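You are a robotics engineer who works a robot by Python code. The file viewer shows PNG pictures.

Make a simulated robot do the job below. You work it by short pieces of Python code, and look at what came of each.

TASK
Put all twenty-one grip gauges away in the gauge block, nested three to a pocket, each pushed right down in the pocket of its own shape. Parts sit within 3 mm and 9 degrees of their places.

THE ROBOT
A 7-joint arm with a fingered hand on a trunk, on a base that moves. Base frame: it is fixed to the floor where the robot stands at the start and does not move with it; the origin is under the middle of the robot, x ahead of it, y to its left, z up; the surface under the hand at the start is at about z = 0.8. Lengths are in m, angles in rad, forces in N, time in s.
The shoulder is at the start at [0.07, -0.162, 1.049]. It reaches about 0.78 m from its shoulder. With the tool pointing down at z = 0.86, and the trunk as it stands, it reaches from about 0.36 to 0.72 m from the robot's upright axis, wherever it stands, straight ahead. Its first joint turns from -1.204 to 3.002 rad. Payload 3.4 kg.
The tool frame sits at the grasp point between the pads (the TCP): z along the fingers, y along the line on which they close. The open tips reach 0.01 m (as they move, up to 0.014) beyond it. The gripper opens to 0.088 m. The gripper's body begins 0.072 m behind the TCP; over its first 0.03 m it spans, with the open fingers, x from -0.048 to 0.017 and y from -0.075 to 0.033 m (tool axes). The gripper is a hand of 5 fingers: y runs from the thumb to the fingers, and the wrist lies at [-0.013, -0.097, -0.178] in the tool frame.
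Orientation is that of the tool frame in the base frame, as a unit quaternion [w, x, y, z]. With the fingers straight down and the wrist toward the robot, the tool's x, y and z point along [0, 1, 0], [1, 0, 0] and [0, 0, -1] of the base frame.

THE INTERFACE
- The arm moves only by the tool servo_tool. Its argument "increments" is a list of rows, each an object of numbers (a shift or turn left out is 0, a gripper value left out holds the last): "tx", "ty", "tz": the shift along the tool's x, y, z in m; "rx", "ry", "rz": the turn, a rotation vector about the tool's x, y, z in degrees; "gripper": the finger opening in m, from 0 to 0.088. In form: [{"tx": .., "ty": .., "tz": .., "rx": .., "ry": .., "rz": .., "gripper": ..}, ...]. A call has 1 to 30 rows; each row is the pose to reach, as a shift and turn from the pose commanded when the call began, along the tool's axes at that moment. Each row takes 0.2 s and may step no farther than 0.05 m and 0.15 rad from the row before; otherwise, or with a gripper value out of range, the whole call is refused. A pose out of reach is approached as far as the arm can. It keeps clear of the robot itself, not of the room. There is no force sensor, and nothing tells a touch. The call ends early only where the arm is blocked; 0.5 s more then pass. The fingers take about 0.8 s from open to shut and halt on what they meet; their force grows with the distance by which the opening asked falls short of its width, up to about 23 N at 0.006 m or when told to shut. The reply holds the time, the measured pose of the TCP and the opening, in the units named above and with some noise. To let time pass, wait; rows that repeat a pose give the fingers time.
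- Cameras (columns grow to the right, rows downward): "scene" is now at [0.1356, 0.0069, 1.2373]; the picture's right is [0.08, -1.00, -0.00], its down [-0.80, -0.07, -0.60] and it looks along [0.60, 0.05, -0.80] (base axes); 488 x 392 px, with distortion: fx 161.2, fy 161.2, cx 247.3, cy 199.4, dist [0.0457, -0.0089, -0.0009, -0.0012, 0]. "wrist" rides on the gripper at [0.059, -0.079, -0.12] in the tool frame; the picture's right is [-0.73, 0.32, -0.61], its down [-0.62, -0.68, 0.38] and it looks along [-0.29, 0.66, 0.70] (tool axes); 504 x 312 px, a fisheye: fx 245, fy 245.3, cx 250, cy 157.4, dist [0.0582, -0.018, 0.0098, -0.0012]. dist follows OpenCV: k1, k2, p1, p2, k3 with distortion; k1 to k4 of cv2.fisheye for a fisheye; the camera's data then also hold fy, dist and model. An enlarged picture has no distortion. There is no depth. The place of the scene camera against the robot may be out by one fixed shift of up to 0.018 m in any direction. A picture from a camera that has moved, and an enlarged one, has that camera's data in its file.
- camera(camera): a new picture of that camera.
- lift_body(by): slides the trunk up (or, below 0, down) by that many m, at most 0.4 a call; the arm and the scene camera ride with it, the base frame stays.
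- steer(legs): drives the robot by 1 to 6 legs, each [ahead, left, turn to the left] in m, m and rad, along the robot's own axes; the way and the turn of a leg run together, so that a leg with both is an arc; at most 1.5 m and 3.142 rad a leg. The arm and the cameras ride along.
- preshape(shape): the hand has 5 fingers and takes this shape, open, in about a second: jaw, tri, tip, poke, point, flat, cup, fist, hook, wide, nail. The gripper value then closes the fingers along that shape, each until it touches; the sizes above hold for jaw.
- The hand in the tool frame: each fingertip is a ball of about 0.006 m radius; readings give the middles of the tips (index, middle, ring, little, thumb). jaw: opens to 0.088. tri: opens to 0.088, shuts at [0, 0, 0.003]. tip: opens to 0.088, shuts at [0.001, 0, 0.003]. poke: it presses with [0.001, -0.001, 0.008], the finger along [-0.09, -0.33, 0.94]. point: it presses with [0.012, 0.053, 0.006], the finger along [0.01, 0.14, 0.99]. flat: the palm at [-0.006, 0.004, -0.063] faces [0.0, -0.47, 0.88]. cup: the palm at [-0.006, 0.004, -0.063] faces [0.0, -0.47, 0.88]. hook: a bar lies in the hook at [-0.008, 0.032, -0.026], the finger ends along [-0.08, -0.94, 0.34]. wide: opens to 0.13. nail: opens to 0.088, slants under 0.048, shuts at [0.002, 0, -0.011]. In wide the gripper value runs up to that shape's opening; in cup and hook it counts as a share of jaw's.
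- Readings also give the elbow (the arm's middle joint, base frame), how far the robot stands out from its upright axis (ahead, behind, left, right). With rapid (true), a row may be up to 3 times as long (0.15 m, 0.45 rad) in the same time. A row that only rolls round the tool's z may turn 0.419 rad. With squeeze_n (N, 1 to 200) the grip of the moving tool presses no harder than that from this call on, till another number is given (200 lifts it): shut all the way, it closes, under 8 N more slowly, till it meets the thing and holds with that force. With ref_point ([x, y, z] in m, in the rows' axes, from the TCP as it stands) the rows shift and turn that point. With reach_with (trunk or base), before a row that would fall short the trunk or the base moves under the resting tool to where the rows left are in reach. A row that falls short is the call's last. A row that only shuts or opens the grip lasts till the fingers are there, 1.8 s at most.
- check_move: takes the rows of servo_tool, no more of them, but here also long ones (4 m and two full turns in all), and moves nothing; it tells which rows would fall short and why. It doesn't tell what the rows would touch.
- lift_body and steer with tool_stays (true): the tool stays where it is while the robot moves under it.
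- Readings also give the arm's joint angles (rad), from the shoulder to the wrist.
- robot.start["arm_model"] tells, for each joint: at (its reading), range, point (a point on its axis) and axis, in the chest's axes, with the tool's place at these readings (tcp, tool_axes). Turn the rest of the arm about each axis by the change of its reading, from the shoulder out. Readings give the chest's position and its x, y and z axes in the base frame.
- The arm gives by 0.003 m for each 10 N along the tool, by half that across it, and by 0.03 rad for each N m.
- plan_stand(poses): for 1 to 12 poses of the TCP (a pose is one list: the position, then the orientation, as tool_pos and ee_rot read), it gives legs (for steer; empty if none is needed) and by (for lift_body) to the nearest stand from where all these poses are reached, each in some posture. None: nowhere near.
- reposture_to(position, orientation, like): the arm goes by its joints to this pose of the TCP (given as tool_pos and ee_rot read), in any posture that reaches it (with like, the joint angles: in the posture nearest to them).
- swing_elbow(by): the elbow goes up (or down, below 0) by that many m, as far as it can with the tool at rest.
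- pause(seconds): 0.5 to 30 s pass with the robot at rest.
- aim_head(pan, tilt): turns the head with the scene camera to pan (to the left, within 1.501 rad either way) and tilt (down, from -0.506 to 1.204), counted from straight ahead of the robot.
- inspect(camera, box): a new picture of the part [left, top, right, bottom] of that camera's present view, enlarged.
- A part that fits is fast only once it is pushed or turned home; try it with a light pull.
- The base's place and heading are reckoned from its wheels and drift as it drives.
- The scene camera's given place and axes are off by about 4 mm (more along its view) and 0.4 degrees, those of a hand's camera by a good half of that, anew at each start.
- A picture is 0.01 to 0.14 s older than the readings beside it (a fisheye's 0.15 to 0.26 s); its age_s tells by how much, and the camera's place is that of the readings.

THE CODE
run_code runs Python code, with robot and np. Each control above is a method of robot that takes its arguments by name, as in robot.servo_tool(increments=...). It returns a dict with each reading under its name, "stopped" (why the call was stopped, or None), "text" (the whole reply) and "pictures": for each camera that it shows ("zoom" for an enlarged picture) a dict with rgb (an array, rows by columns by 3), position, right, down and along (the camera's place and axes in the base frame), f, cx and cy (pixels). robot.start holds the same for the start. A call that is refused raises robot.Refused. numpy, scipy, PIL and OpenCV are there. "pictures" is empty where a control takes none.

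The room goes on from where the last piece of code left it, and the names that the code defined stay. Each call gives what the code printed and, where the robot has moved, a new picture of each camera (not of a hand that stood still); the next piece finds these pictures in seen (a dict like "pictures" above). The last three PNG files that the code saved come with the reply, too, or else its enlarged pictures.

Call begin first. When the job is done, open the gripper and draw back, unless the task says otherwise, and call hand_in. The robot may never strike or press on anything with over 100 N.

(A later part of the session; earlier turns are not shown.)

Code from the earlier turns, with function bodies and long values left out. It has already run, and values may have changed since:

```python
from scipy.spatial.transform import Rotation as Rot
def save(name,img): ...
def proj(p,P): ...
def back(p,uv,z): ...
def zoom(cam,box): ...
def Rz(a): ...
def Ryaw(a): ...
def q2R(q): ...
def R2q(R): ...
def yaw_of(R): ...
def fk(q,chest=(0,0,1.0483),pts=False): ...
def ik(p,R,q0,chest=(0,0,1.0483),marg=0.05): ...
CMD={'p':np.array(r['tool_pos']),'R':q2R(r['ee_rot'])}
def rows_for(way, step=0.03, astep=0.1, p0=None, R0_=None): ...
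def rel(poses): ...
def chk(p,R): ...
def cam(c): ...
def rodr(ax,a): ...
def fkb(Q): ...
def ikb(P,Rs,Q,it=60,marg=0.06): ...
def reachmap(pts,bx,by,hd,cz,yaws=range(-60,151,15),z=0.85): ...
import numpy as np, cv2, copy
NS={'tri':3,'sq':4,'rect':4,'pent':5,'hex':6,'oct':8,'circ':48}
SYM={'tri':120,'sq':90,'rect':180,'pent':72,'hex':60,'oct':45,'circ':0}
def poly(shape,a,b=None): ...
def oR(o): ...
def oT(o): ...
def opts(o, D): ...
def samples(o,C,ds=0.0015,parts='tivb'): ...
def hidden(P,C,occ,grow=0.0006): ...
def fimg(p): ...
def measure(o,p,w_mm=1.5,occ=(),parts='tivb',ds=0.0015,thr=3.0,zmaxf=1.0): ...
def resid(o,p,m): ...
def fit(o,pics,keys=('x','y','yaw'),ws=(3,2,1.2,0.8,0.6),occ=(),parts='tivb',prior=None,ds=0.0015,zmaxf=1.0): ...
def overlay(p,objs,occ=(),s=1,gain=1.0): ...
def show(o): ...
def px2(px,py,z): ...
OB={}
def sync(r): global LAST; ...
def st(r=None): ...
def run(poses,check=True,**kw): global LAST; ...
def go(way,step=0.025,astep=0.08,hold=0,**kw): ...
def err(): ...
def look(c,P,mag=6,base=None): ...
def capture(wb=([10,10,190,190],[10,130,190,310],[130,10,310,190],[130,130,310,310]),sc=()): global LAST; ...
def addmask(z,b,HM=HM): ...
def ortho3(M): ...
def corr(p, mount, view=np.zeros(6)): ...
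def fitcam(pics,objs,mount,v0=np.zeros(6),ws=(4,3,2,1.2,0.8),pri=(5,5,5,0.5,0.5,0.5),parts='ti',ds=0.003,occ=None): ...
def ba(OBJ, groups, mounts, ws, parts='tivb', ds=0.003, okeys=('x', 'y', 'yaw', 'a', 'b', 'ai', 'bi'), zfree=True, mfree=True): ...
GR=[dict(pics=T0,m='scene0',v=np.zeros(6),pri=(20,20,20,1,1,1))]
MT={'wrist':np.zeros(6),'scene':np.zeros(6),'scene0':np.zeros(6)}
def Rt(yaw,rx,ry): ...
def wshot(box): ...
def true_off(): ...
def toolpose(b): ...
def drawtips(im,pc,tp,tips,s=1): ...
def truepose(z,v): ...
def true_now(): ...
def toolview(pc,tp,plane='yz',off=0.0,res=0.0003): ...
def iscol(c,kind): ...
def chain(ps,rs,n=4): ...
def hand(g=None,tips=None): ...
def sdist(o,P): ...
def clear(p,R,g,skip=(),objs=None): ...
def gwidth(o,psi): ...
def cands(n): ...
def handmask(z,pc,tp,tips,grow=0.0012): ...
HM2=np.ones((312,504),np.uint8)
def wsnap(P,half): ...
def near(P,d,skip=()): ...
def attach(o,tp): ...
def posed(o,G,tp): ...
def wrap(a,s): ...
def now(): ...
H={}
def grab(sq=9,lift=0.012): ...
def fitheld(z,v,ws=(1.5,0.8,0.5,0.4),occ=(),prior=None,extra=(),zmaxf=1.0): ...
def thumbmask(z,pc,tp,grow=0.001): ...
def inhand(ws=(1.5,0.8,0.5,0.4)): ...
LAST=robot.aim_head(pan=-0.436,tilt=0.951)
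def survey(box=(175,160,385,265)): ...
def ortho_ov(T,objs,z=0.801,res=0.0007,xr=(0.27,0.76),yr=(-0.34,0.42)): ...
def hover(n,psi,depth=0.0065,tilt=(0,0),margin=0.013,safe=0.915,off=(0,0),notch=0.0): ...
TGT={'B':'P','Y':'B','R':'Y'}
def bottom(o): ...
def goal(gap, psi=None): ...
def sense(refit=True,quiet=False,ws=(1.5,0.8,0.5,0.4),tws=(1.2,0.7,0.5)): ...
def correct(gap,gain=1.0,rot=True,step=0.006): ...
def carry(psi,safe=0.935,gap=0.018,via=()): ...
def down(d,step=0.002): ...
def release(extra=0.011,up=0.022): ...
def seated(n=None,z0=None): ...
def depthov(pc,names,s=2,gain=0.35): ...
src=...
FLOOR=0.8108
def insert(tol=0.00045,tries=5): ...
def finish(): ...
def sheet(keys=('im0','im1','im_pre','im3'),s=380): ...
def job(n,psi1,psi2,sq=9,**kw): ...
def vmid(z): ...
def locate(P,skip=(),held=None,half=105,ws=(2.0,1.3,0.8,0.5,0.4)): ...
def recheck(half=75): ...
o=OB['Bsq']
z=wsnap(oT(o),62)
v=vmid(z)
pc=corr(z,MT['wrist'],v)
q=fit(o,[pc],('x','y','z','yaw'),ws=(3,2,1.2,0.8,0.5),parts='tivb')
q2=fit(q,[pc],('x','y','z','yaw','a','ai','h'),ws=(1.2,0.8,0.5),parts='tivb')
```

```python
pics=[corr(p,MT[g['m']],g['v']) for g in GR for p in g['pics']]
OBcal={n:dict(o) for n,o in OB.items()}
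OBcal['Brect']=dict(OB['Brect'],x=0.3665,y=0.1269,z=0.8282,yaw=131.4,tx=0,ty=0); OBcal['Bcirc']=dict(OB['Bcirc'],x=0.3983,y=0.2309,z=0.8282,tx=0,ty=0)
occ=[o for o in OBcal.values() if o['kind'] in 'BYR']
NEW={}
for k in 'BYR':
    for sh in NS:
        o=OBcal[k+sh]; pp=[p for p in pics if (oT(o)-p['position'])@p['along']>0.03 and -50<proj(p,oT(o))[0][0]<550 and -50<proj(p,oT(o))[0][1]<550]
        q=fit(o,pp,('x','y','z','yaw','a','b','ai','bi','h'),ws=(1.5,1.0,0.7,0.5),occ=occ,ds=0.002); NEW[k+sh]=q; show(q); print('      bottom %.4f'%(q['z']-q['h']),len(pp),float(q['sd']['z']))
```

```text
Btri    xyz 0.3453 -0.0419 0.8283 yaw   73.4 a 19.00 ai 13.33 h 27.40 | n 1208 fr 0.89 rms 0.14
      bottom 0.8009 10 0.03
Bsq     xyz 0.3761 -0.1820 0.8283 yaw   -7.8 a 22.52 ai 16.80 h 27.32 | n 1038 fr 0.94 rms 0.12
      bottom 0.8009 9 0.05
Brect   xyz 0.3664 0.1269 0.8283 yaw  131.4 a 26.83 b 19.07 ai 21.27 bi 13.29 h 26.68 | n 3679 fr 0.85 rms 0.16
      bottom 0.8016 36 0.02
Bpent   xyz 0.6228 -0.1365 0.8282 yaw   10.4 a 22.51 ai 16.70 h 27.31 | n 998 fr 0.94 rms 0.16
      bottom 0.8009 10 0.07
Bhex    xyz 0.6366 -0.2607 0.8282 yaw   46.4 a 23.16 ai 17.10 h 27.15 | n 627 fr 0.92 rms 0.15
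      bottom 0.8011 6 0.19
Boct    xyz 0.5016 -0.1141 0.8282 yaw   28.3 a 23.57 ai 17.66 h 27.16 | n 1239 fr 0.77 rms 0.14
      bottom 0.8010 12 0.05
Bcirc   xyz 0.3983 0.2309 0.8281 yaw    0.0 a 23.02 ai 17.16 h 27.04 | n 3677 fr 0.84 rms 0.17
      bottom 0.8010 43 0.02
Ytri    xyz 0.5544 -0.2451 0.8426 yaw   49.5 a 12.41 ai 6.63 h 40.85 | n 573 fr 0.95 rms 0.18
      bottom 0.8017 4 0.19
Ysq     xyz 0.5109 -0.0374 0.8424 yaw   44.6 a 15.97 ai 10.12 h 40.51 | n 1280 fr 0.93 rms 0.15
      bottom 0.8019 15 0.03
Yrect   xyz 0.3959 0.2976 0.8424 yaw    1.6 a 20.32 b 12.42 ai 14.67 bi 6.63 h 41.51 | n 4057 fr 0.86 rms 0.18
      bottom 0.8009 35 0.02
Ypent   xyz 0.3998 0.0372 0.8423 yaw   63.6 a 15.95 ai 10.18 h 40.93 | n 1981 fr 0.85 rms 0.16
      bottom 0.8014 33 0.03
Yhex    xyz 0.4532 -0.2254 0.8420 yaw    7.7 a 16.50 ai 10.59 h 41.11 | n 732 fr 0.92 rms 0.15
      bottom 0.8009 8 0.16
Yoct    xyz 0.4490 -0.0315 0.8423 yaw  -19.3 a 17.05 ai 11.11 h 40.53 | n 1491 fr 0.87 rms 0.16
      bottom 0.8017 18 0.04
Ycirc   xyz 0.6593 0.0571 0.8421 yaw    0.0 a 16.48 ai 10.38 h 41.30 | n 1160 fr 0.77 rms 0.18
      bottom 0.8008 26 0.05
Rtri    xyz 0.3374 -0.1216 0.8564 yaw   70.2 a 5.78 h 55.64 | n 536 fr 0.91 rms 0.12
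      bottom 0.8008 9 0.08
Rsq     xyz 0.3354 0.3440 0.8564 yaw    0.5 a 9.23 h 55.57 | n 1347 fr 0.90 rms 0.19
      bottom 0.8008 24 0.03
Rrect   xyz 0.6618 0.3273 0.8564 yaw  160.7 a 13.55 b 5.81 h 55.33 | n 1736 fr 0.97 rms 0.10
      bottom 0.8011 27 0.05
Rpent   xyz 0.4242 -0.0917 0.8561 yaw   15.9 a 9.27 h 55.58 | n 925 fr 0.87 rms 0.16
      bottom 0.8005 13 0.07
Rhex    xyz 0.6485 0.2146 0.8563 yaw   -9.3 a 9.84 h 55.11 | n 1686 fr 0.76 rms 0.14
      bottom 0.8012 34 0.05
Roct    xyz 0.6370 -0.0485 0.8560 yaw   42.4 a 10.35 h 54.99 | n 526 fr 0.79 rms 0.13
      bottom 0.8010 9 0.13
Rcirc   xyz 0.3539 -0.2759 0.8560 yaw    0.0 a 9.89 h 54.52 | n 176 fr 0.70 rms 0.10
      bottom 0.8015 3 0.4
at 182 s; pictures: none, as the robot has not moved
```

```python
for n,q in NEW.items():
    if not OB[n].get('done'):
        OB[n].update(x=q['x'],y=q['y'],yaw=q['yaw'])
b=cam('wrist'); zs=[]
for box in ([160,20,300,160],[160,150,300,290],[230,200,340,310],[260,0,400,140]):
    z=zoom('wrist',box); addmask(z,b,HM2); z['base']=b; z['mask']&=handmask(z,corr(z,MT['wrist']),toolpose(b),LAST['fingertips']); zs.append(z)
objs=[o for o in OB.values() if o['kind'] in 'BYR']
v,n,fr=fitcam(zs,objs,MT['wrist'],ws=(3,2,1.2,0.8,0.5),pri=(3,3,3,0.3,0.3,0.3),parts='tiv',ds=0.002); print(v.round(2),n,fr,vmid(zs[0]).round(2))
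print(truepose(zs[0],v)[0],LAST['tool_pos'],CMD['p']); print(LAST['text'])
save('a.png',np.hstack([overlay(corr(z,MT['wrist'],v),objs,objs,gain=0.8) for z in zs[:3]]))
```

```text
[ 1.21  0.74  4.91 -0.31  0.27  0.04] 870 0.5492424242424242 [ 0.69 -0.16  0.83  0.    0.    0.  ]
[ 0.37701114 -0.18255345  0.84904846] [0.3778, -0.183, 0.8465] [ 0.37767931 -0.18241542  0.84548634]
clock: 181.8
tool_pos: [0.3778, -0.183, 0.8465]
ee_rot: [0.0, 0.065, 0.998, 0.002]
gripper_width: 0.0594
shape: tri
fingertips: [[0.0071, 0.0346, 0.0038], [-0.0065, 0.0357, 0.0022], [-0.0206, -0.0058, -0.0454], [-0.03, -0.0073, -0.0521], [0.0008, -0.0354, 0.0032]]
joint angles: [1.389, 1.916, -2.162, 1.681, 2.464, -0.805, -1.895]
elbow: [0.1902, -0.2889, 1.2033]
joints allow a turn about the tool's z of: [1.571, -1.396]
trunk travel left (down, up): [-0.692, 0.248]
robot x, y, heading: [-0.0012, 0.1357, 0.446]
stands out: [0.261, 0.261, 0.261, 0.596]
chest position: [0.0013, 0.1298, 1.2062]
chest axes: [[0.9018, 0.4321, 0.0004], [-0.4321, 0.9018, 0.0028], [0.0008, -0.0027, 1.0]]
head pan, tilt: [-0.436, 0.951]
at 182 s; pictures: a.png
```

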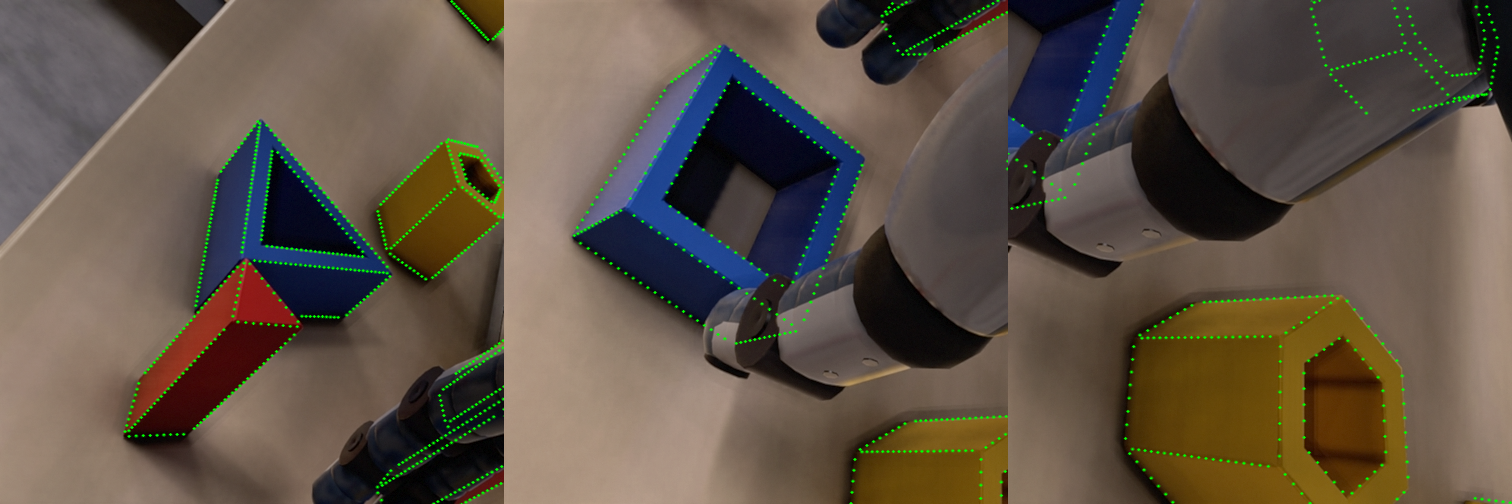

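```python
def recheck(half=70):
    n=H['n']; o=OB[n]
    z=wsnap(oT(o)-[0,0,0.01],half); v=vmid(z); pc=corr(z,MT['wrist'],v)
    q=fit(o,[pc],('x','y','z','yaw'),ws=(3,2,1.2,0.8,0.5,0.5),occ=near(oT(o),0.1,['K']),parts='tivb',prior=dict(z=0.5))
    tp=truepose(z,v); e=(tp[0]-CMD['p'])-(oT(q)-oT(o)); H['e']=e
    print('hand err',(e*1e3).round(1),'part off',((oT(q)-oT(o))*1e3).round(1),round(q['yaw']-o['yaw'],1),'n',q['n'],'fr %.2f'%q['frac'])
    H['im0']=drawtips(overlay(pc,[q],gain=0.8),pc,tp,[LAST['fingertips'][k] for k in (0,1,4)])
    if q['frac']<0.45 or np.abs(e).max()>0.006: raise RuntimeError('part not where expected')
    return q
def hover(n,psi,depth=0.006,tilt=(0,0),margin=0.014,safe=0.925,off=(0,0),notch=0.0):
    o=OB[n]; lo,hi=gwidth(o,psi); R=Rt(psi,*tilt); u=np.array([np.cos(np.radians(psi)),np.sin(np.radians(psi)),0]); w=np.array([-u[1],u[0],0])
    hi-=notch
    c=oT(o)+u*((lo+hi)/2+off[1])+w*off[0]-[0,0,depth]-R[:,2]*0.003; g=min(0.088,hi-lo+margin)
    H.clear(); H.update(n=n,R=R,c=c,g=g,w=hi-lo,psi=psi,o0=dict(o))
    cl=clear(c,R,g,skip=[n]); print('clear',[(round(d*1000,1),k) for d,k in cl[:3]])
    if cl[0][0]<0.002: raise RuntimeError('too tight')
    way=[]
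    if CMD['p'][2]<safe-0.002: way.append(([*CMD['p'][:2],safe],CMD['R']))
    way+=[([c[0],c[1],safe],R,g)]
    go(way); recheck(80)
    go((c+[0,0,depth+0.013]-H['e']*[0.4,0.4,0],R,g),step=0.012,hold=1)
    return recheck()
def rest(psi2,sq=9):
    try:
        q=grab(sq)
        if q['frac']<0.5: raise RuntimeError('poor in-hand fit')
        carry(psi2,safe=0.945); insert(); finish(); sheet()
    except RuntimeError as e:
        print('ERR',e); sheet(('im0','im1','im2'))
    st()
recheck(); rest(88.8)
```

```text
hand err [-0.4  0.1  2.8] part off [-0.1 -0.5 -2.6] 0.0 n 162 fr 0.65
width 40.0 expected 45.1 [[0.0079, 0.0244, 0.0033], [-0.007, 0.0259, 0.0036], [0.0002, -0.0288, 0.0024]]
in hand [ 0.76 -1.61 -6.88] shift [ 0.75 -1.62 -3.38] rot [-0.1  0.   0.5] n 209 fr 0.65 rms 0.09 {'x': 0.05, 'y': 0.06, 'z': 0.1, 'yaw': 0.06, 'tx': 0.08, 'ty': 0.12}
place yaw 89.3 clear [(20.0, 'table'), (37.3, 'Rhex'), (48.8, 'Bcirc')]
e [ 0.13 -0.7 ] gap 17.2 yaw 0.1 tilt -0.1 0.7 | slip [-0.6 -0.3 -0.2] [0.1 0.7 0.1] | cam 290 0.83 held 262 0.83 tgt [ 0.03 -0.32] 90 | dz -1.0
e [0.97 0.18] gap 5.9 yaw 0.1 tilt -0.0 0.4 | slip [-0.   0.1  0.1] [ 0.   0.1 -0. ] | cam 227 0.69 held 263 0.83 tgt [ 0.04 -0.37] 69 | dz 2.0
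e [-0.19 -0.07] gap 2.4 yaw 0.3 tilt -0.1 0.3 | slip [-0.  0. -0.] [-0.   0.   0.1] | cam 222 0.67 held 262 0.83 tgt [ 0.   -0.46] 68 | dz 2.2
e [-1.75 -2.79] gap -7.8 yaw -0.5 tilt 2.4 0.8 | slip [-1.3  2.6  3.8] [-2.5  0.4 -0.8] | cam 205 0.64 held 181 0.73 tgt [0. 0.] 343 | dz 1.2
  not in; lifting
e [-2.28 -3.74] gap -4.1 yaw -0.3 tilt 2.5 2.3 | slip [-0.8  0.7  1.2] [-0.1  1.5  0.3] | cam 240 0.68 held 183 0.73 tgt [-0.42 -0.58] 70 | dz 0.0
e [-0.75 -1.4 ] gap 2.8 yaw -0.3 tilt 0.6 0.7 | slip [ 0.1 -0.2 -0.2] [-0.2  0.7 -0.1] | cam 174 0.52 held 209 0.66 tgt [0.13 0.  ] 70 | dz -0.4
e [ 0.19 -0.05] gap 4.2 yaw -0.3 tilt -0.1 -0.4 | slip [ 0.1 -0.1 -0.1] [ 0.2 -0.   0. ] | cam 247 0.75 held 212 0.66 tgt [ 0.04 -0.14] 69 | dz 1.5
e [1.27 1.84] gap -1.2 yaw 0.9 tilt -1.2 0.1 | slip [ 0.3 -1.3 -1.9] [1.4 0.4 1.1] | cam 231 0.73 held 196 0.80 tgt [0. 0.] 343 | dz 1.3
  not in; lifting
e [2.32 0.61] gap 1.5 yaw 0.0 tilt -0.4 -0.1 | slip [-0.2  0.7  1.3] [-1.  -0.3 -0.8] | cam 242 0.82 held 211 0.67 tgt [0. 0.] 0 | dz -0.6
e [-0.69  2.69] gap 4.6 yaw -0.9 tilt -1.5 -1.1 | slip [ 0.3 -1.  -1.5] [ 1. -1. -1.] | cam 257 0.78 held 228 0.71 tgt [-0.04 -0.3 ] 45 | dz -0.5
e [1.34 3.23] gap 5.1 yaw 1.1 tilt -1.4 0.9 | slip [ 0.9 -1.7 -2.3] [1.4 0.9 0.9] | cam 239 0.73 held 253 0.81 tgt [ 0.06 -0.  ] 39 | dz 0.0
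e [0.45 0.21] gap 2.7 yaw 0.2 tilt 0.0 0.0 | slip [ 0.1 -0.  -0.1] [0.2 0.  0.1] | cam 219 0.68 held 264 0.84 tgt [-0.04 -0.41] 68 | dz 0.5
e [0.43 0.3 ] gap 1.9 yaw 0.1 tilt 0.1 0.1 | slip [-0.   0.1  0.1] [-0.1  0.  -0. ] | cam 210 0.66 held 260 0.83 tgt [-0.07 -0.39] 64 | dz 0.2
e [0.37 0.25] gap 1.8 yaw 0.2 tilt 0.1 0.0 | slip [-0.  -0.1 -0.1] [-0.  0.  0.] | cam 207 0.72 held 259 0.82 tgt [-0.1  -0.46] 67 | dz -0.3
e [-1.39 -3.14] gap -4.9 yaw -0.7 tilt 2.2 0.1 | slip [-1.1  2.2  3.2] [-2.  -0.  -0.6] | cam 189 0.59 held 187 0.76 tgt [0. 0.] 343 | dz 0.9
e [-1.44 -3.55] gap -14.1 yaw -1.2 tilt 3.3 0.5 | slip [-0.5  1.3  1.8] [-1.2  0.4 -0.6] | cam 175 0.54 held 173 0.76 tgt [0. 0.] 343 | dz 0.5
Bsq bottom z 0.8113 offset [-0.46  0.19] yaw -0.1 tilt 0.2 -0.1 n 254 fr 0.97 cam 248 0.81
t 209.5 tool [0.571, 0.2456, 0.8567] yaw 89.2 tilt [3.4 0.2] g 0.0559 q [1.159, 0.735, -1.489, 1.311, 1.71, -0.738, -0.747] elb [0.42, -0.0512, 1.1104] chz 1.2056
at 210 s; pictures: scene, wrist, a.png
```

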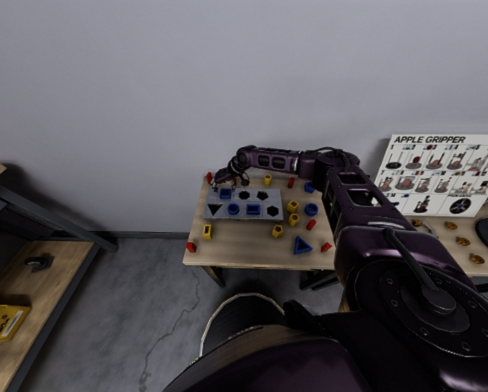

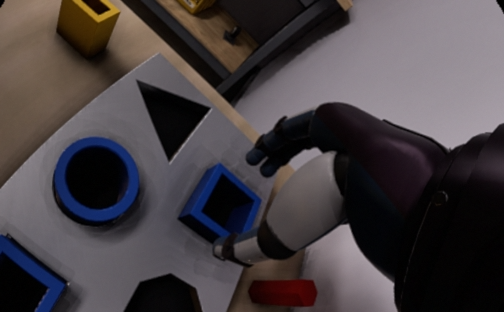

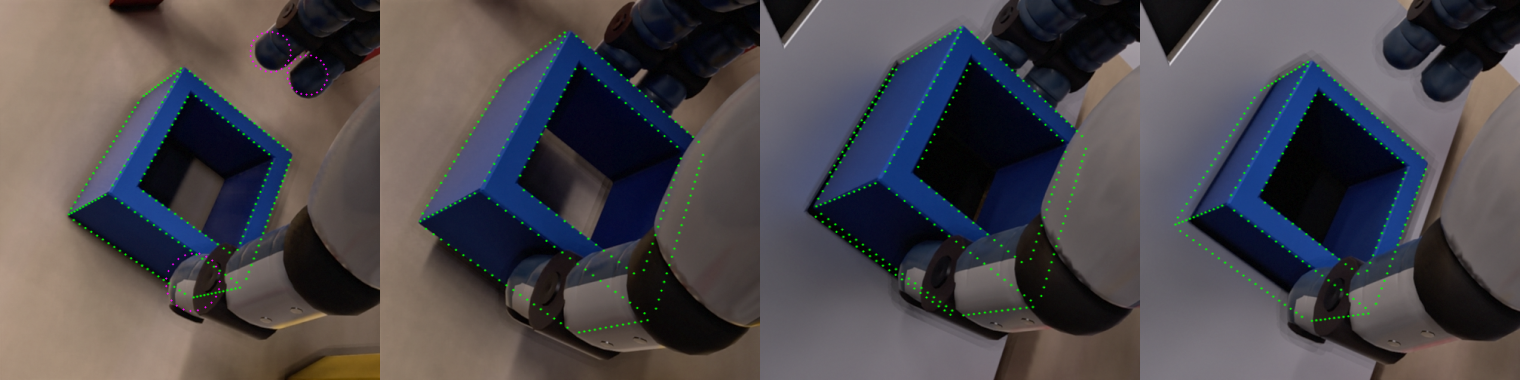

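```python
o=OB['Bsq']; za=wsnap(oT(o)+[-0.018,0.018,0],26); zb=wsnap(oT(o)+[-0.018,-0.012,0],26)
print(za['f'])
zs=look('scene',oT(o),6)
save('a.png',np.hstack([overlay(za,[],gain=0.7,s=1.5),overlay(zb,[],gain=0.7,s=1.5)]))
save('b.png',overlay(zs,[],gain=0.7,s=1.5))
```

```text
1880.1
at 210 s; pictures: a.png, b.png
```

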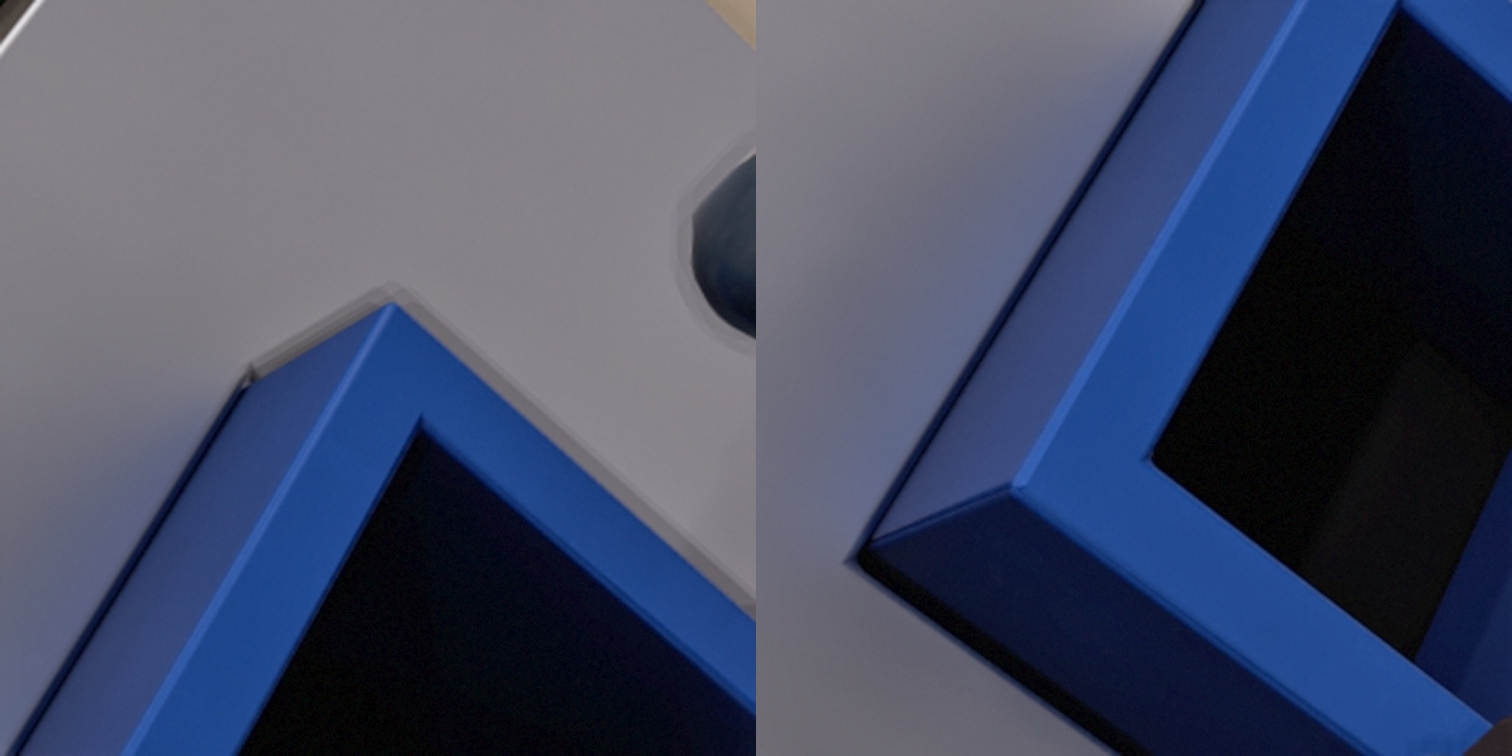

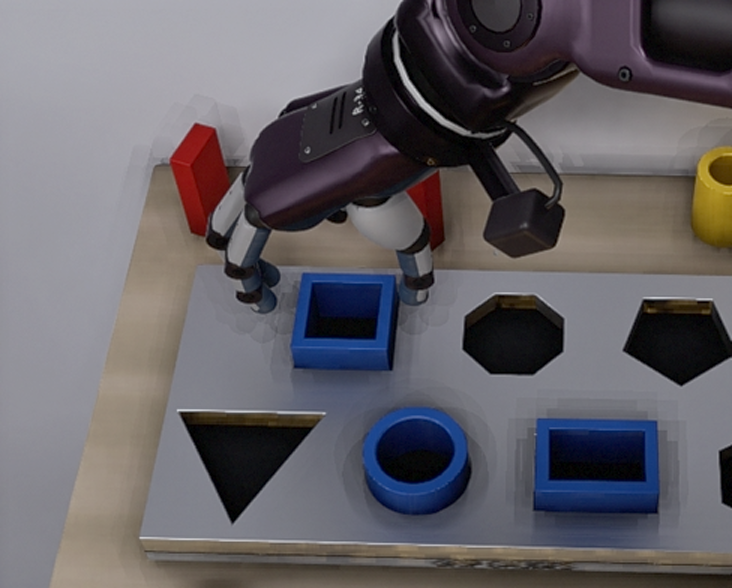

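```python
src=r'''
RF={'r':0.0005}
_opts_sharp=opts if '_opts_sharp' not in globals() else _opts_sharp
def opts(o,D):
    P=_opts_sharp(o,D)
    return P+D[:,4:7]@oR(o).T if D.shape[1]>4 else P
def samples(o,C,ds=0.0015,parts='tivb'):
    V=poly(o['shape'],o['a'],o.get('b')); n=len(V); c=oR(o).T@(C-oT(o))
    E=np.roll(V,-1,0)-V; L=np.linalg.norm(E,axis=1); N=np.c_[E[:,1],-E[:,0],np.zeros(n)]/L[:,None]
    d=c[:2]-V; cs=np.einsum('ij,ij->i',d,N[:,:2])/np.linalg.norm(d,axis=1); front=cs>0
    circ=o['shape']=='circ'; D=[];ty=[];N1=[];N2=[];dd=[]; Z=np.array([0,0,1.]); P_=o['kind']=='P'
    def ss(l):
        if circ: return [0.0] if ds>0.0012 else [0.0,0.5]
        m=max(2,int((l-0.002)/ds)); return np.linspace(0.001/l+0.03,1-0.001/l-0.03,m)
    def add(row,t,n1,n2,vert=False): D.append(row); ty.append(t); N1.append(n1); N2.append(n2); dd.append([0,0,0,0.01] if vert else [0,0,0.01,0])
    for k in range(n):
        for s in ss(L[k]):
            if 't' in parts: add([0,k,s,0],(0 if front[k] else 1) if P_ else (1 if front[k] else 0),Z,-N[k] if P_ else N[k])
            if not P_ and 'b' in parts and cs[k]>0.15: add([0,k,s,1],4,-Z,N[k])
        if o.get('ai') and 'i' in parts:
            for s in ss(L[k]*o['ai']/o['a']): add([1,k,s,0],2 if front[k] else 6,Z,-N[k])
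        if o['kind'] not in 'PK' and 'v' in parts:
            f0,f1=front[k-1],front[k]
            if (f0!=f1) or (f0 and f1 and not circ and min(cs[k],cs[k-1])>0.15):
                for zf in np.linspace(0.06,0.94,int(o['h']/ds)): add([0,k,0,zf],3 if f0!=f1 else 5,N[k-1],N[k],True)
    D=np.array(D,float); ty=np.array(ty); N1=np.array(N1); N2=np.array(N2); r=RF['r']
    Pl=(_opts_sharp(o,D)-oT(o))@oR(o); e=np.cross(N1,N2); e/=np.linalg.norm(e,axis=1,keepdims=True)
    m=np.cross(e,c-Pl); m/=np.linalg.norm(m,axis=1,keepdims=True); bis=N1+N2; m*=np.sign(np.einsum('ij,ij->i',m,bis))[:,None]
    sil=np.isin(ty,(0,2,3,4)); u=np.where(sil[:,None],m,bis/np.linalg.norm(bis,axis=1,keepdims=True))
    off=r*(u-bis/(1+np.einsum('ij,ij->i',N1,N2))[:,None])
    D=np.c_[D,off]
    return D,D+np.c_[np.array(dd),np.zeros((len(D),3))],ty
_measure0=measure if '_measure0' not in globals() else _measure0
def measure(o,p,*a,**k):
    m=_measure0(o,p,*a,**k)
    if m:
        if m['mpp']<0.35: m['w']=m['w']*np.select([m['ty']==1,m['ty']==6,m['ty']==5,m['ty']==4],[0.35,0.45,0.5,1.3],1.0)
        m['w']=m['w']*p.get('wt',1.0)
    return m
'''
open('fitlib8.py','w').write(src); exec(src)
wp=[corr(p,MT[g['m']],g['v']) for g in GR if g['m']=='wrist' for p in g['pics']]
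OBcal.update({n:dict(q) for n,q in NEW.items()})
occ=[o for o in OBcal.values() if o['kind'] in 'BYR']
for r in (0.0,0.0005,0.001):
    RF['r']=r; print('r',r)
    for n in ('Brect','Bcirc','Yrect','Ypent','Ysq','Btri','Rsq','Psq','Prect'):
        o=OBcal[n]; pp=[p for p in wp if (oT(o)-p['position'])@p['along']>0.03 and -50<proj(p,oT(o))[0][0]<550 and -50<proj(p,oT(o))[0][1]<550]
        q=fit(o,pp,('x','y','z','yaw','a','b','ai','bi')+(('h',) if n[0]!='P' else ()),ws=(1.0,0.7,0.5),occ=occ,ds=0.002); show(q)
RF['r']=0.0005
```

```text
r 0.0
Brect   xyz 0.3664 0.1270 0.8282 yaw  131.5 a 26.74 b 19.08 ai 21.33 bi 13.29 h 25.46 | n 2215 fr 0.80 rms 0.15
Bcirc   xyz 0.3983 0.2309 0.8281 yaw    0.0 a 22.99 ai 17.13 h 27.07 | n 2074 fr 0.77 rms 0.17
Yrect   xyz 0.3958 0.2976 0.8424 yaw    1.8 a 20.29 b 12.42 ai 14.69 bi 6.59 h 42.22 | n 2125 fr 0.81 rms 0.20
Ypent   xyz 0.3998 0.0372 0.8424 yaw   63.1 a 15.96 ai 10.18 h 40.66 | n 1027 fr 0.81 rms 0.16
Ysq     xyz 0.5109 -0.0374 0.8424 yaw   44.5 a 16.00 ai 10.12 h 39.66 | n 644 fr 0.93 rms 0.12
Btri    xyz 0.3453 -0.0421 0.8285 yaw   73.4 a 18.88 ai 13.37 h 23.08 | n 554 fr 0.88 rms 0.14
Rsq     xyz 0.3355 0.3438 0.8565 yaw    0.6 a 9.23 h 55.55 | n 1062 fr 0.90 rms 0.20
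Psq     xyz 0.5713 0.2456 0.8224 yaw   88.8 a 23.15 h 20.00 | n 1262 fr 1.00 rms 0.13
Prect   xyz 0.4910 0.1273 0.8222 yaw   88.9 a 27.81 b 19.70 h 20.00 | n 1894 fr 1.00 rms 0.11
r 0.0005
Brect   xyz 0.3664 0.1269 0.8283 yaw  131.5 a 26.89 b 19.14 ai 21.21 bi 13.17 h 25.34 | n 2228 fr 0.80 rms 0.15
Bcirc   xyz 0.3983 0.2309 0.8283 yaw    0.0 a 23.07 ai 17.01 h 27.37 | n 2048 fr 0.76 rms 0.17
Yrect   xyz 0.3959 0.2976 0.8425 yaw    1.7 a 20.38 b 12.55 ai 14.61 bi 6.46 h 41.79 | n 2139 fr 0.82 rms 0.19
Ypent   xyz 0.3998 0.0372 0.8425 yaw   63.2 a 16.03 ai 10.08 h 40.52 | n 998 fr 0.79 rms 0.15
Ysq     xyz 0.5109 -0.0374 0.8426 yaw   44.5 a 16.08 ai 9.99 h 39.81 | n 652 fr 0.93 rms 0.12
Btri    xyz 0.3273 0.0161 0.7341 yaw   73.3 a 26.74 ai 18.71 h 32.35 | n 771 fr 0.86 rms 0.21
Rsq     xyz 0.3355 0.3439 0.8566 yaw    0.8 a 9.35 h 55.85 | n 1061 fr 0.90 rms 0.19
Psq     xyz 0.5713 0.2456 0.8225 yaw   88.8 a 23.03 h 20.00 | n 1263 fr 1.00 rms 0.14
Prect   xyz 0.4910 0.1273 0.8224 yaw   88.9 a 27.69 b 19.60 h 20.00 | n 1892 fr 1.00 rms 0.11
r 0.001
Brect   xyz 0.3665 0.1269 0.8285 yaw  131.5 a 27.04 b 19.18 ai 21.11 bi 13.07 h 24.80 | n 2319 fr 0.83 rms 0.16
Bcirc   xyz 0.3983 0.2309 0.8284 yaw    0.0 a 23.15 ai 16.90 h 27.62 | n 2014 fr 0.75 rms 0.18
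Yrect   xyz 0.3959 0.2976 0.8427 yaw    1.6 a 20.49 b 12.67 ai 14.52 bi 6.34 h 37.94 | n 2281 fr 0.88 rms 0.19
Ypent   xyz 0.3998 0.0372 0.8426 yaw   63.3 a 16.10 ai 9.98 h 40.39 | n 996 fr 0.79 rms 0.15
Ysq     xyz 0.5110 -0.0374 0.8427 yaw   44.6 a 16.16 ai 9.86 h 40.07 | n 664 fr 0.93 rms 0.13
Btri    xyz 0.3158 0.0534 0.6736 yaw   73.3 a 31.82 ai 22.09 h 38.53 | n 887 fr 0.86 rms 0.27
Rsq     xyz 0.3355 0.3439 0.8568 yaw    1.0 a 9.47 h 56.15 | n 1085 fr 0.90 rms 0.18
Psq     xyz 0.5713 0.2457 0.8226 yaw   88.8 a 22.91 h 20.00 | n 1200 fr 1.00 rms 0.15
Prect   xyz 0.4909 0.1272 0.8225 yaw   88.9 a 27.57 b 19.49 h 20.00 | n 1887 fr 1.00 rms 0.12
at 210 s; pictures: none, as the robot has not moved
```

```python
ZT={'B':0.8283,'Y':0.8424,'R':0.8565,'P':0.8224}; HT={'B':0.0273,'Y':0.0414,'R':0.0555,'P':0.02}
for k in 'PBYR':
    for sh in NS:
        n=k+sh; o=dict(OBcal[n],z=ZT[k],h=HT[k])
        if n=='Bsq': o.update(x=0.3761,y=-0.182,yaw=-7.8)
        pp=[p for p in pics if (oT(o)-p['position'])@p['along']>0.03 and -50<proj(p,oT(o))[0][0]<550 and -50<proj(p,oT(o))[0][1]<550]
        q=fit(o,pp,('x','y','yaw','a','b','ai','bi'),ws=(1.0,0.6),occ=occ,ds=0.002,parts='tiv')
        OB[n].update({kk:q[kk] for kk in ('a','b','ai','bi','h') if kk in q})
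        if not OB[n].get('done'): OB[n].update(x=q['x'],y=q['y'],yaw=q['yaw'],z=q['z'])
for sh in NS: print(sh,[round(OB[k+sh][kk]*1e3,2) for k,kk in (('P','a'),('B','a'),('B','ai'),('Y','a'),('Y','ai'),('R','a'))])
src=r'''
FLOOR=0.8109
def spheremask(pc,tp,S,grow=0.001,front_of=None):
    p,R=tp; P=S[:,:3]@R.T+p; m=np.ones(pc['rgb'].shape[:2],np.uint8); a=np.linspace(0,2*np.pi,14,endpoint=False)[:,None]
    for c,r in zip(P,S[:,3]):
        d=c-pc['position']; d/=np.linalg.norm(d); e1=np.cross(d,[0,0,1.]); e1/=np.linalg.norm(e1); e2=np.cross(d,e1)
        cv2.fillConvexPoly(m,np.clip(proj(pc,c+(r+grow)*(np.cos(a)*e1+np.sin(a)*e2)),-3000,3000).astype(np.int32),0)
    return m.astype(bool)
VS={'v':np.zeros(6)}
def ssnap(P,skip,held,tp):
    zs=look('scene',P+[-0.01,0,0],6); ps=corr(zs,MT['scene'],VS['v'])
    zs['mask']=spheremask(ps,tp,hand(tips=LAST['fingertips']))
    objs=near(P,0.22,list(skip)+['K'])
    v,n,fr=fitcam([zs],objs,MT['scene'],v0=np.zeros(6),ws=(3,2,1.3,1.0),pri=(1,1,1,0.03,0.03,0.03),parts='tiv',ds=0.003,occ=objs+([held] if held else []))
    ps=corr(zs,MT['scene'],v); ps['wt']=2.0
    return ps,n,fr
def cropov(ps,objs,P,occ=(),r=55):
    im=overlay(ps,objs,occ=occ,s=4,gain=0.8); u,v=(proj(ps,P)[0]*4).astype(int); r*=4
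    im=cv2.copyMakeBorder(im,r,r,r,r,cv2.BORDER_CONSTANT); return cv2.resize(im[max(v,0):v+2*r,max(u,0):u+2*r],(504,504))
def sense(refit=True,ws=(1.5,0.8,0.5,0.4),tws=(1.2,0.7,0.5),track=False,two=True):
    t=OB[H['t']]; n=H['n']; h0=posed(H['o0'],H['G'],now())
    z1,v,k,fr=locate(oT(t),skip=[n],held=h0,half=115)
    z=wsnap(oT(h0)-[0,0,h0['h']*0.55],64 if h0['kind']=='B' else 58)
    v2=v.copy(); v2[:3]+=(z1['position']-z['position'])*1e3
    occ=[o for o in near(oT(t),0.11,[n,'K']) if o['kind']!='P' and o['name']!=t['name']]
    tp=truepose(z,v2); hq=posed(H['o0'],H['G'],tp); dep=t['z']-bottom(hq)[2]
    zm=1.0 if dep<0.0005 else 1-(dep+0.003)/hq['h']
    pc=corr(z,MT['wrist'],v2); pc['mask']=z['m0']&thumbmask(z,pc,tp); ex=[]; sn=''
    if two:
        ps,ks,frs=ssnap(oT(t),[n],hq,tp); sn='scn %d %.2f'%(ks,frs)
        if ks>80 and frs>0.45: ex=[ps]
    if track:
        q=fit(hq,[pc]+ex,('x','y','z','yaw','tx','ty'),ws=(2.0,1.2,0.7,0.5),occ=occ,ds=0.001,prior=dict(x=1,y=1,z=1.0 if ex else 0.02,yaw=1,tx=0.15,ty=0.15),zmaxf=zm,parts='tiv')
    else:
        q=fit(hq,[pc]+ex,('x','y','z','yaw','tx','ty'),ws=tuple(ws)+(0.5,),occ=occ,ds=0.001,prior=dict(x=1.5,y=1.5,z=1.5,yaw=3,tx=2,ty=2),zmaxf=zm)
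    if ex:
        m=measure(q,ps,1.0,occ,'tiv',0.001,zmaxf=zm)
        sn+=' h%d %.2f'%((len(m['w']),np.median(np.abs(resid(q,ps,m)))*m['mpp']) if m else (0,9)); H['im4']=cropov(ps,[q,t],oT(t)+[0,0,0.012],occ=[q])
    G=attach(q,tp); slip=(G[0]-H['G'][0])*1e3; srot=np.degrees(Rot.from_matrix(G[1]@H['G'][1].T).as_rotvec())
    if not track: H['G']=G
    pt=dict(pc,mask=z['m1']); t2=t
    if refit and not track:
        t2=fit(t,[pt]+ex,('x','y','yaw'),ws=tws,occ=occ+[q],parts='ti',ds=0.001,prior=dict(x=0.3,y=0.3,yaw=0.5))
        if t['kind']!='P' and t2['frac']>0.5 and t2['n']>15: OB[H['t']]=dict(t2)
    tt=OB[H['t']]; b=bottom(q); ax=oR(q)[:,2]; gap=b[2]-tt['z']
    bb=b+ax*max(0,-gap)/ax[2]
    e=(oT(tt)-bb)[:2]; ey=wrap(tt['yaw']-q['yaw'],SYM[q['shape']])
    S=dict(e=e,gap=gap,eyaw=ey,q=q,tp=tp,slip=slip,srot=srot,fr=fr,tilt=np.hypot(q['tx'],q['ty']),dz=tp[0][2]-CMD['p'][2])
    print('T' if track else ' ','e',(e*1e3).round(1),'gap %.1f yaw %.1f tilt %.1f %.1f'%(gap*1e3,ey,q['tx'],q['ty']),'slip',slip.round(1),srot.round(1),'cam %d %.2f held %d %.2f'%(k,fr,q['n'],q['frac']),sn,'' if t2 is t else 'tgt '+str(((oT(t2)-oT(t))[:2]*1e3).round(1)),'dz %.1f'%(S['dz']*1e3))
    H['S']=S; H['im2']=overlay(pc,[q,tt],occ=[q],gain=0.8); H['z']=z; H['v']=v2; H['z1']=z1; H['pc']=pc
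    return S
def insert(tol=0.0005,tries=4):
    full=OB[H['t']]['z']-FLOOR
    for a in range(tries):
        correct(0.0035); S=sense()
        for i in range(4):
            if np.linalg.norm(S['e'])<tol and abs(S['eyaw'])<0.9 and S['tilt']<1.0 and 0.0005<S['gap']<0.0045: break
            correct(0.0022,gain=0.85,rot=(abs(S['eyaw'])>0.5 or S['tilt']>0.6)); S=sense()
        H['im_pre']=H['im2']; H['im_pres']=H.get('im4',H['im2'])
        if S['q']['frac']<0.45: raise RuntimeError('poor fit')
        correct(-0.003,rot=False,gain=0.7,step=0.002); S=sense(track=True)
        if S['gap']>-0.002 and np.linalg.norm(S['slip'])<1.2:
            go((CMD['p']+np.r_[np.clip(S['e']*0.8,-0.001,0.001),-0.0018],CMD['R']),hold=1,check=False); S=sense(track=True)
        if S['gap']<-0.0018 and np.linalg.norm(S['slip'])<1.8: break
        print('  not in; lifting'); go((CMD['p']+[0,0,0.007],CMD['R']),step=0.003,hold=1,check=False); sense(ws=(2.5,1.5,0.8,0.5))
    else: raise RuntimeError('did not enter')
    descend()
def descend():
    S=H['S']; full=OB[H['t']]['z']-FLOOR
    while S['gap']>-full+0.0008:
        g0=S['gap']; tg=max(-full-0.0003,g0-(0.005 if g0>-0.006 else 0.011))
        if tg<-full+0.003: tg=-full-0.0003
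        correct(tg,rot=False,gain=0.5,step=0.002); S=sense(track=True)
        if np.linalg.norm(S['slip'])>3 or (S['gap']-tg>0.003 and S['gap']>-full+0.0015): raise RuntimeError('stuck on the way down')
        if tg<=-full: break
    down(0.0008)
def sheet(keys=('im1','im_pre','im_pres','im3'),s=380):
    ims=[cv2.resize(H[k],(s,s),interpolation=cv2.INTER_AREA) for k in keys if k in H]
    save('a.png',np.hstack(ims))
def job(n,psi1,psi2,sq=9,**kw):
    try:
        hover(n,psi1,**kw); q=grab(sq)
        if q['frac']<0.45: raise RuntimeError('poor in-hand fit')
        carry(psi2,safe=0.945); insert(); finish(); sheet()
    except RuntimeError as e:
        print('ERR',e); sheet(('im0','im1','im2','im4'))
    st()
def grab(sq=9,lift=0.012):
    c=H['c']-H['e']*[0.8,0.8,0.5]; R=H['R']
    go((c,R,H['g']),step=0.008,hold=1,check=False)
    go((c,R,0.0),squeeze_n=sq,hold=2,check=False); H['gc']=LAST['gripper_width']
    print('width %.1f expected %.1f'%(LAST['gripper_width']*1e3,H['w']*1e3),[(np.array(LAST['fingertips'][k])*1e3).round(1).tolist() for k in (0,1,4)])
    H['G']=attach(OB[H['n']],(H['c'],R))
    go((c+[0,0,lift],R),step=0.004,hold=1,check=False)
    return inhand(ws=(3,2,1.2,0.7,0.5,0.4))
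'''
open('fitlib9.py','w').write(src); exec(src)
job('Boct',73.3,88.8)
```

```text
tri [np.float64(19.56), np.float64(19.15), np.float64(13.2), np.float64(12.61), np.float64(6.55), np.float64(5.99)]
sq [np.float64(23.06), np.float64(22.64), np.float64(16.67), np.float64(16.08), np.float64(10.0), np.float64(9.36)]
rect [np.float64(27.67), np.float64(26.99), np.float64(21.16), np.float64(20.44), np.float64(14.57), np.float64(13.68)]
pent [np.float64(23.11), np.float64(22.62), np.float64(16.59), np.float64(16.03), np.float64(10.06), np.float64(9.32)]
hex [np.float64(23.58), np.float64(23.26), np.float64(16.97), np.float64(16.58), np.float64(10.46), np.float64(9.89)]
oct [np.float64(24.0), np.float64(23.65), np.float64(17.54), np.float64(17.11), np.float64(11.0), np.float64(10.38)]
circ [np.float64(23.54), np.float64(23.1), np.float64(17.04), np.float64(16.51), np.float64(10.24), np.float64(9.94)]
clear [(4.7, 'Ysq'), (14.8, 'table'), (44.6, 'Yoct')]
hand err [-2.1 -0.6 -0.5] part off [0.  0.8 0.5] 0.1 n 170 fr 0.66
hand err [ 0.2  0.6 -0.6] part off [-0.1  0.9  0.3] -0.3 n 168 fr 0.76
width 41.9 expected 47.3 [[7.7, 26.1, 3.0], [-7.3, 26.1, 3.1], [-0.1, -28.6, 2.3]]
in hand [-0.14 -1.83 -3.59] shift [-0.14 -1.83 -0.59] rot [-0.2 -0.8 -0.1] n 222 fr 0.79 rms 0.08 {'x': 0.05, 'y': 0.05, 'z': 0.09, 'yaw': 0.13, 'tx': 0.1, 'ty': 0.08}
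place yaw 88.7 clear [(6.6, 'Bsq'), (23.4, 'table'), (40.2, 'Rhex')]
  e [-1.7 -2.4] gap 16.0 yaw 0.1 tilt -0.3 -0.3 slip [-0.1  0.2  0.3] [ 0.2 -0.1 -0. ] cam 324 0.72 held 535 0.90 scn 581 0.89 h258 0.09 tgt [-0.1 -0.3] dz -1.7
  e [-0.2  2. ] gap 4.7 yaw -0.0 tilt 0.1 0.2 slip [-0.1  0.1  0.2] [-0.1  0.  -0. ] cam 296 0.76 held 556 0.90 scn 610 0.91 h281 0.10 tgt [-0.4 -0. ] dz -0.3
  e [ 0.8 -1.3] gap 3.1 yaw 0.0 tilt 0.2 0.1 slip [ 0.  -0.  -0.1] [-0.  -0.1 -0. ] cam 278 0.71 held 504 0.85 scn 599 0.90 h260 0.13 tgt [-0.2 -0.3] dz 0.5
  e [0.2 1. ] gap 1.6 yaw 1.3 tilt 0.2 1.4 slip [0.2 0.2 0.4] [-0.1  1.2  1.3] cam 278 0.76 held 479 0.80 scn 611 0.88 h261 0.13 tgt [-0.3 -0.3] dz 0.3
  e [1.8 0.3] gap 3.9 yaw -0.8 tilt 0.4 0.8 slip [ 0.5 -1.3 -0.9] [-0.1  0.9 -0.6] cam 149 0.41 held 399 0.64 scn 597 0.90 h285 0.10 tgt [-0.4 -0. ] dz 1.1
  e [0.4 0.2] gap 0.9 yaw -0.1 tilt -0.3 -0.6 slip [-0.7  1.2  0.7] [ 0.2 -0.9  0. ] cam 262 0.77 held 462 0.78 scn 606 0.89 h261 0.11 tgt [-0.5 -0.2] dz 0.5
T e [-0.3  0.3] gap -2.0 yaw -2.0 tilt -0.7 0.3 slip [-0.8  0.1 -0.2] [ 0.4  0.9 -1.8] cam 235 0.66 held 436 0.89 scn 605 0.88 h266 0.10  dz 1.3
T e [-0.1 -0. ] gap -4.5 yaw -1.2 tilt -0.4 -0.3 slip [-0.2  0.4  0.4] [ 0.   0.3 -1. ] cam 232 0.64 held 422 0.88 scn 605 0.88 h261 0.15  dz 1.2
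T e [ 0.3 -0.2] gap -11.3 yaw -0.8 tilt -0.4 -0.5 slip [-0.2 -0.1 -0.4] [ 0.2  0.2 -0.6] cam 204 0.61 held 382 0.90 scn 611 0.87 h222 0.09  dz 1.0
Boct bottom z 0.8146 offset [-0.77  0.47] yaw 0.5 tilt 0.2 -0.3 n 177 fr 0.82 cam 125 0.32
CHECK SEATING
t 237.3 tool [0.5694, 0.1665, 0.8559] yaw 89.7 tilt [ 0.8 -0.2] g 0.0572 q [1.04, 0.913, -1.311, 1.374, 1.777, -0.873, -0.897] elb [0.3979, -0.1079, 1.1025] chz 1.2013
at 237 s; pictures: scene, wrist, a.png
```

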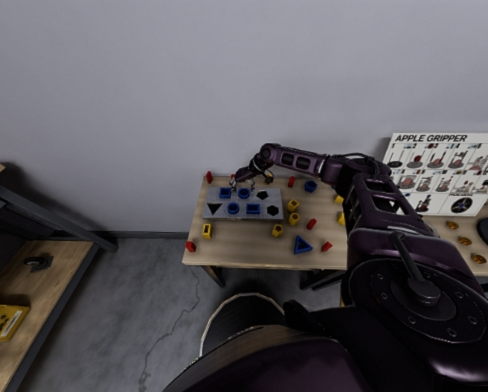

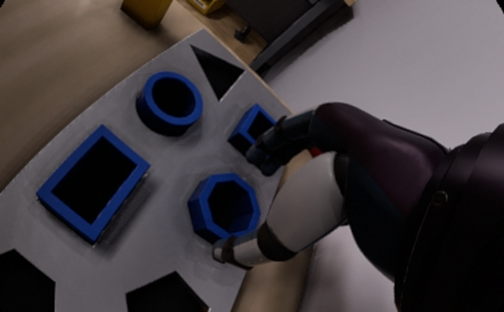

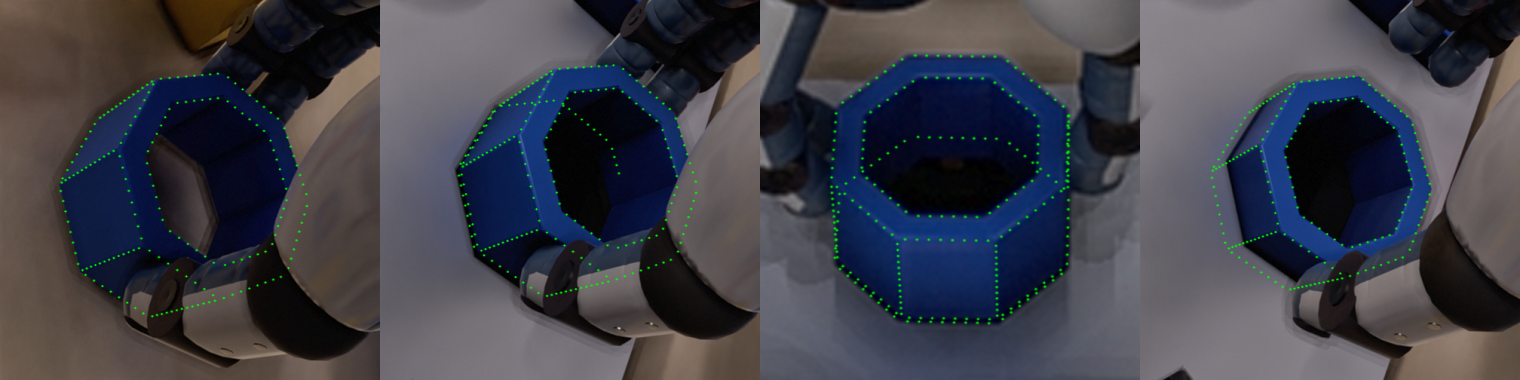

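```python
src=r'''
_samples1=samples if '_samples1' not in globals() else _samples1
def samples(o,C,ds=0.0015,parts='tivb'):
    D,D2,ty=_samples1(o,C,ds,parts)
    if 'vis' in o:
        k=D[:,3]*o['h']<=o['vis']; D,D2,ty=D[k],D2[k],ty[k]
    return D,D2,ty
def locate(P,skip=(),held=None,half=105):
    z=wsnap(P,half); objs=near(P,0.17,list(skip)+['K']); occ=objs+([held] if held else []); v0=vmid(z); best=None
    for d,ws in (((0,0,0.7),(2.5,1.5,0.8,0.5,0.4)),((0,0,2.5),(2.5,1.5,0.8,0.5,0.4)),((0,0,0),(4,3,2,1.3,0.8,0.5,0.4)),((0,0,-1.5),(2.0,1.2,0.8,0.5,0.4))):
        res=fitcam([z],objs,MT['wrist'],v0=v0+np.r_[d,0,0,0],ws=ws,pri=(0.4,0.4,0.4,0.03,0.03,0.03),parts='tiv',ds=0.002,occ=occ)
        if best is None or res[1]>best[1]: best=res
        if best[2]>0.72: break
    return (z,)+best
def seated(n=None):
    n=n or H['n']; o0=H['o0'] if n==H.get('n') else OB[n]; t=OB[TGT[o0['kind']]+o0['shape']]
    o=dict(o0,x=t['x'],y=t['y'],z=FLOOR+o0['h'],yaw=t['yaw'],tx=0.,ty=0.,vis=0.009)
    z1,v,k,fr=locate(oT(t),skip=[n,t['name']] if t['kind']=='P' else [n],held=o,half=115)
    z=wsnap(oT(o),64); pc=corr(z,MT['wrist'],v); best=None; tp=truepose(z,v)
    ps,ks,frs=ssnap(oT(t),[n,t['name']] if t['kind']=='P' else [n],o,tp); ex=[ps] if ks>80 and frs>0.45 else []
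    for dz in (0,0.003,0.007,0.012):
        q=fit(dict(o,z=o['z']+dz),[pc]+ex,('x','y','z','yaw','tx','ty'),ws=(2,1.2,0.7,0.5,0.4),parts='tiv',ds=0.001,prior=dict(x=0.5,y=0.5,z=6,yaw=3,tx=0.3,ty=0.3))
        if best is None or q['n']>best['n']: best=q
        if q['frac']>0.8: break
    q=best; print('%s bottom z %.4f offset'%(n,q['z']-q['h']),((oT(q)-oT(OB['P'+q['shape']]))[:2]*1e3).round(2),'yaw %.1f tilt %.1f %.1f n %d fr %.2f cam %d %.2f scn %d %.2f'%(wrap(q['yaw']-t['yaw'],SYM[q['shape']]),q['tx'],q['ty'],q['n'],q['frac'],k,fr,ks,frs))
    H['im3']=overlay(pc,[q],gain=0.8); H['tp']=tp
    return q
def insert(tol=0.0005,tries=4):
    for a in range(tries):
        correct(0.004,gain=0.7); S=sense()
        for i in range(5):
            if np.linalg.norm(S['e'])<tol+0.00008*i and abs(S['eyaw'])<0.9 and S['tilt']<1.0 and 0.0003<S['gap']<0.0045: break
            correct(0.0025,gain=0.6,rot=(abs(S['eyaw'])>0.6 or S['tilt']>0.7)); S=sense()
        H['im_pre']=H['im2']; H['im_pres']=H.get('im4',H['im2'])
        if S['q']['frac']<0.45: raise RuntimeError('poor fit')
        correct(-0.003,rot=False,gain=0.6,step=0.002); S=sense(track=True)
        if S['gap']>-0.002 and np.linalg.norm(S['slip'])<1.2:
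            go((CMD['p']+np.r_[np.clip(S['e']*0.8,-0.001,0.001),-0.0018],CMD['R']),hold=1,check=False); S=sense(track=True)
        if S['gap']<-0.0018 and np.linalg.norm(S['slip'])<1.8: break
        print('  not in; lifting'); go((CMD['p']+[0,0,0.007],CMD['R']),step=0.003,hold=1,check=False); sense(ws=(2.5,1.5,0.8,0.5))
    else: raise RuntimeError('did not enter')
    descend()
def finish():
    release(); q=seated(); n=H['n']
    ok=abs(q['z']-q['h']-FLOOR)<0.0012 and q['frac']>0.5
    OB[n]=q; OB[n]['done']=ok
    if ok: OB[n].update(z=FLOOR+q['h'],tx=0.,ty=0.)
    if q['kind']=='B': OB[H['t']]['covered']=True
    if not ok: print('CHECK SEATING')
    return q
'''
open('fitlib10.py','w').write(src); exec(src)
for n in ('Bcirc','Brect','Bsq'): OB[n].update(vis=0.009,z=FLOOR+OB[n]['h'],tx=0.,ty=0.)
q=seated(); OB['Boct']=q; a=H['im3']
go(([0.53,0.17,0.93],88))
ims=[a]
for n in ('Bcirc','Brect','Bsq','Boct'):
    H['n']=None; q=seated(n); OB[n]=dict(q,done=True); ims.append(H['im3'])
save('a.png',np.hstack([cv2.resize(i,(300,300),interpolation=cv2.INTER_AREA) for i in ims]))
```

```text
Boct bottom z 0.8108 offset [-0.26  0.2 ] yaw 0.6 tilt 0.1 -0.4 n 454 fr 0.93 cam 247 0.75 scn 566 0.95
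Bcirc bottom z 0.8103 offset [0.52 0.64] yaw 0.0 tilt 0.7 -0.6 n 377 fr 0.91 cam 666 0.94 scn 582 0.94
Brect bottom z 0.8108 offset [-0.03 -0.21] yaw 0.4 tilt 0.3 -0.2 n 575 fr 0.88 cam 388 0.97 scn 594 0.93
Bsq bottom z 0.8107 offset [-0.08  0.43] yaw -0.1 tilt 0.0 -0.1 n 630 fr 0.98 cam 411 0.91 scn 485 0.92
Boct bottom z 0.8103 offset [0.22 0.32] yaw 0.5 tilt -0.1 -0.4 n 430 fr 0.93 cam 482 0.87 scn 566 0.92
at 239 s; pictures: scene, wrist, a.png
```

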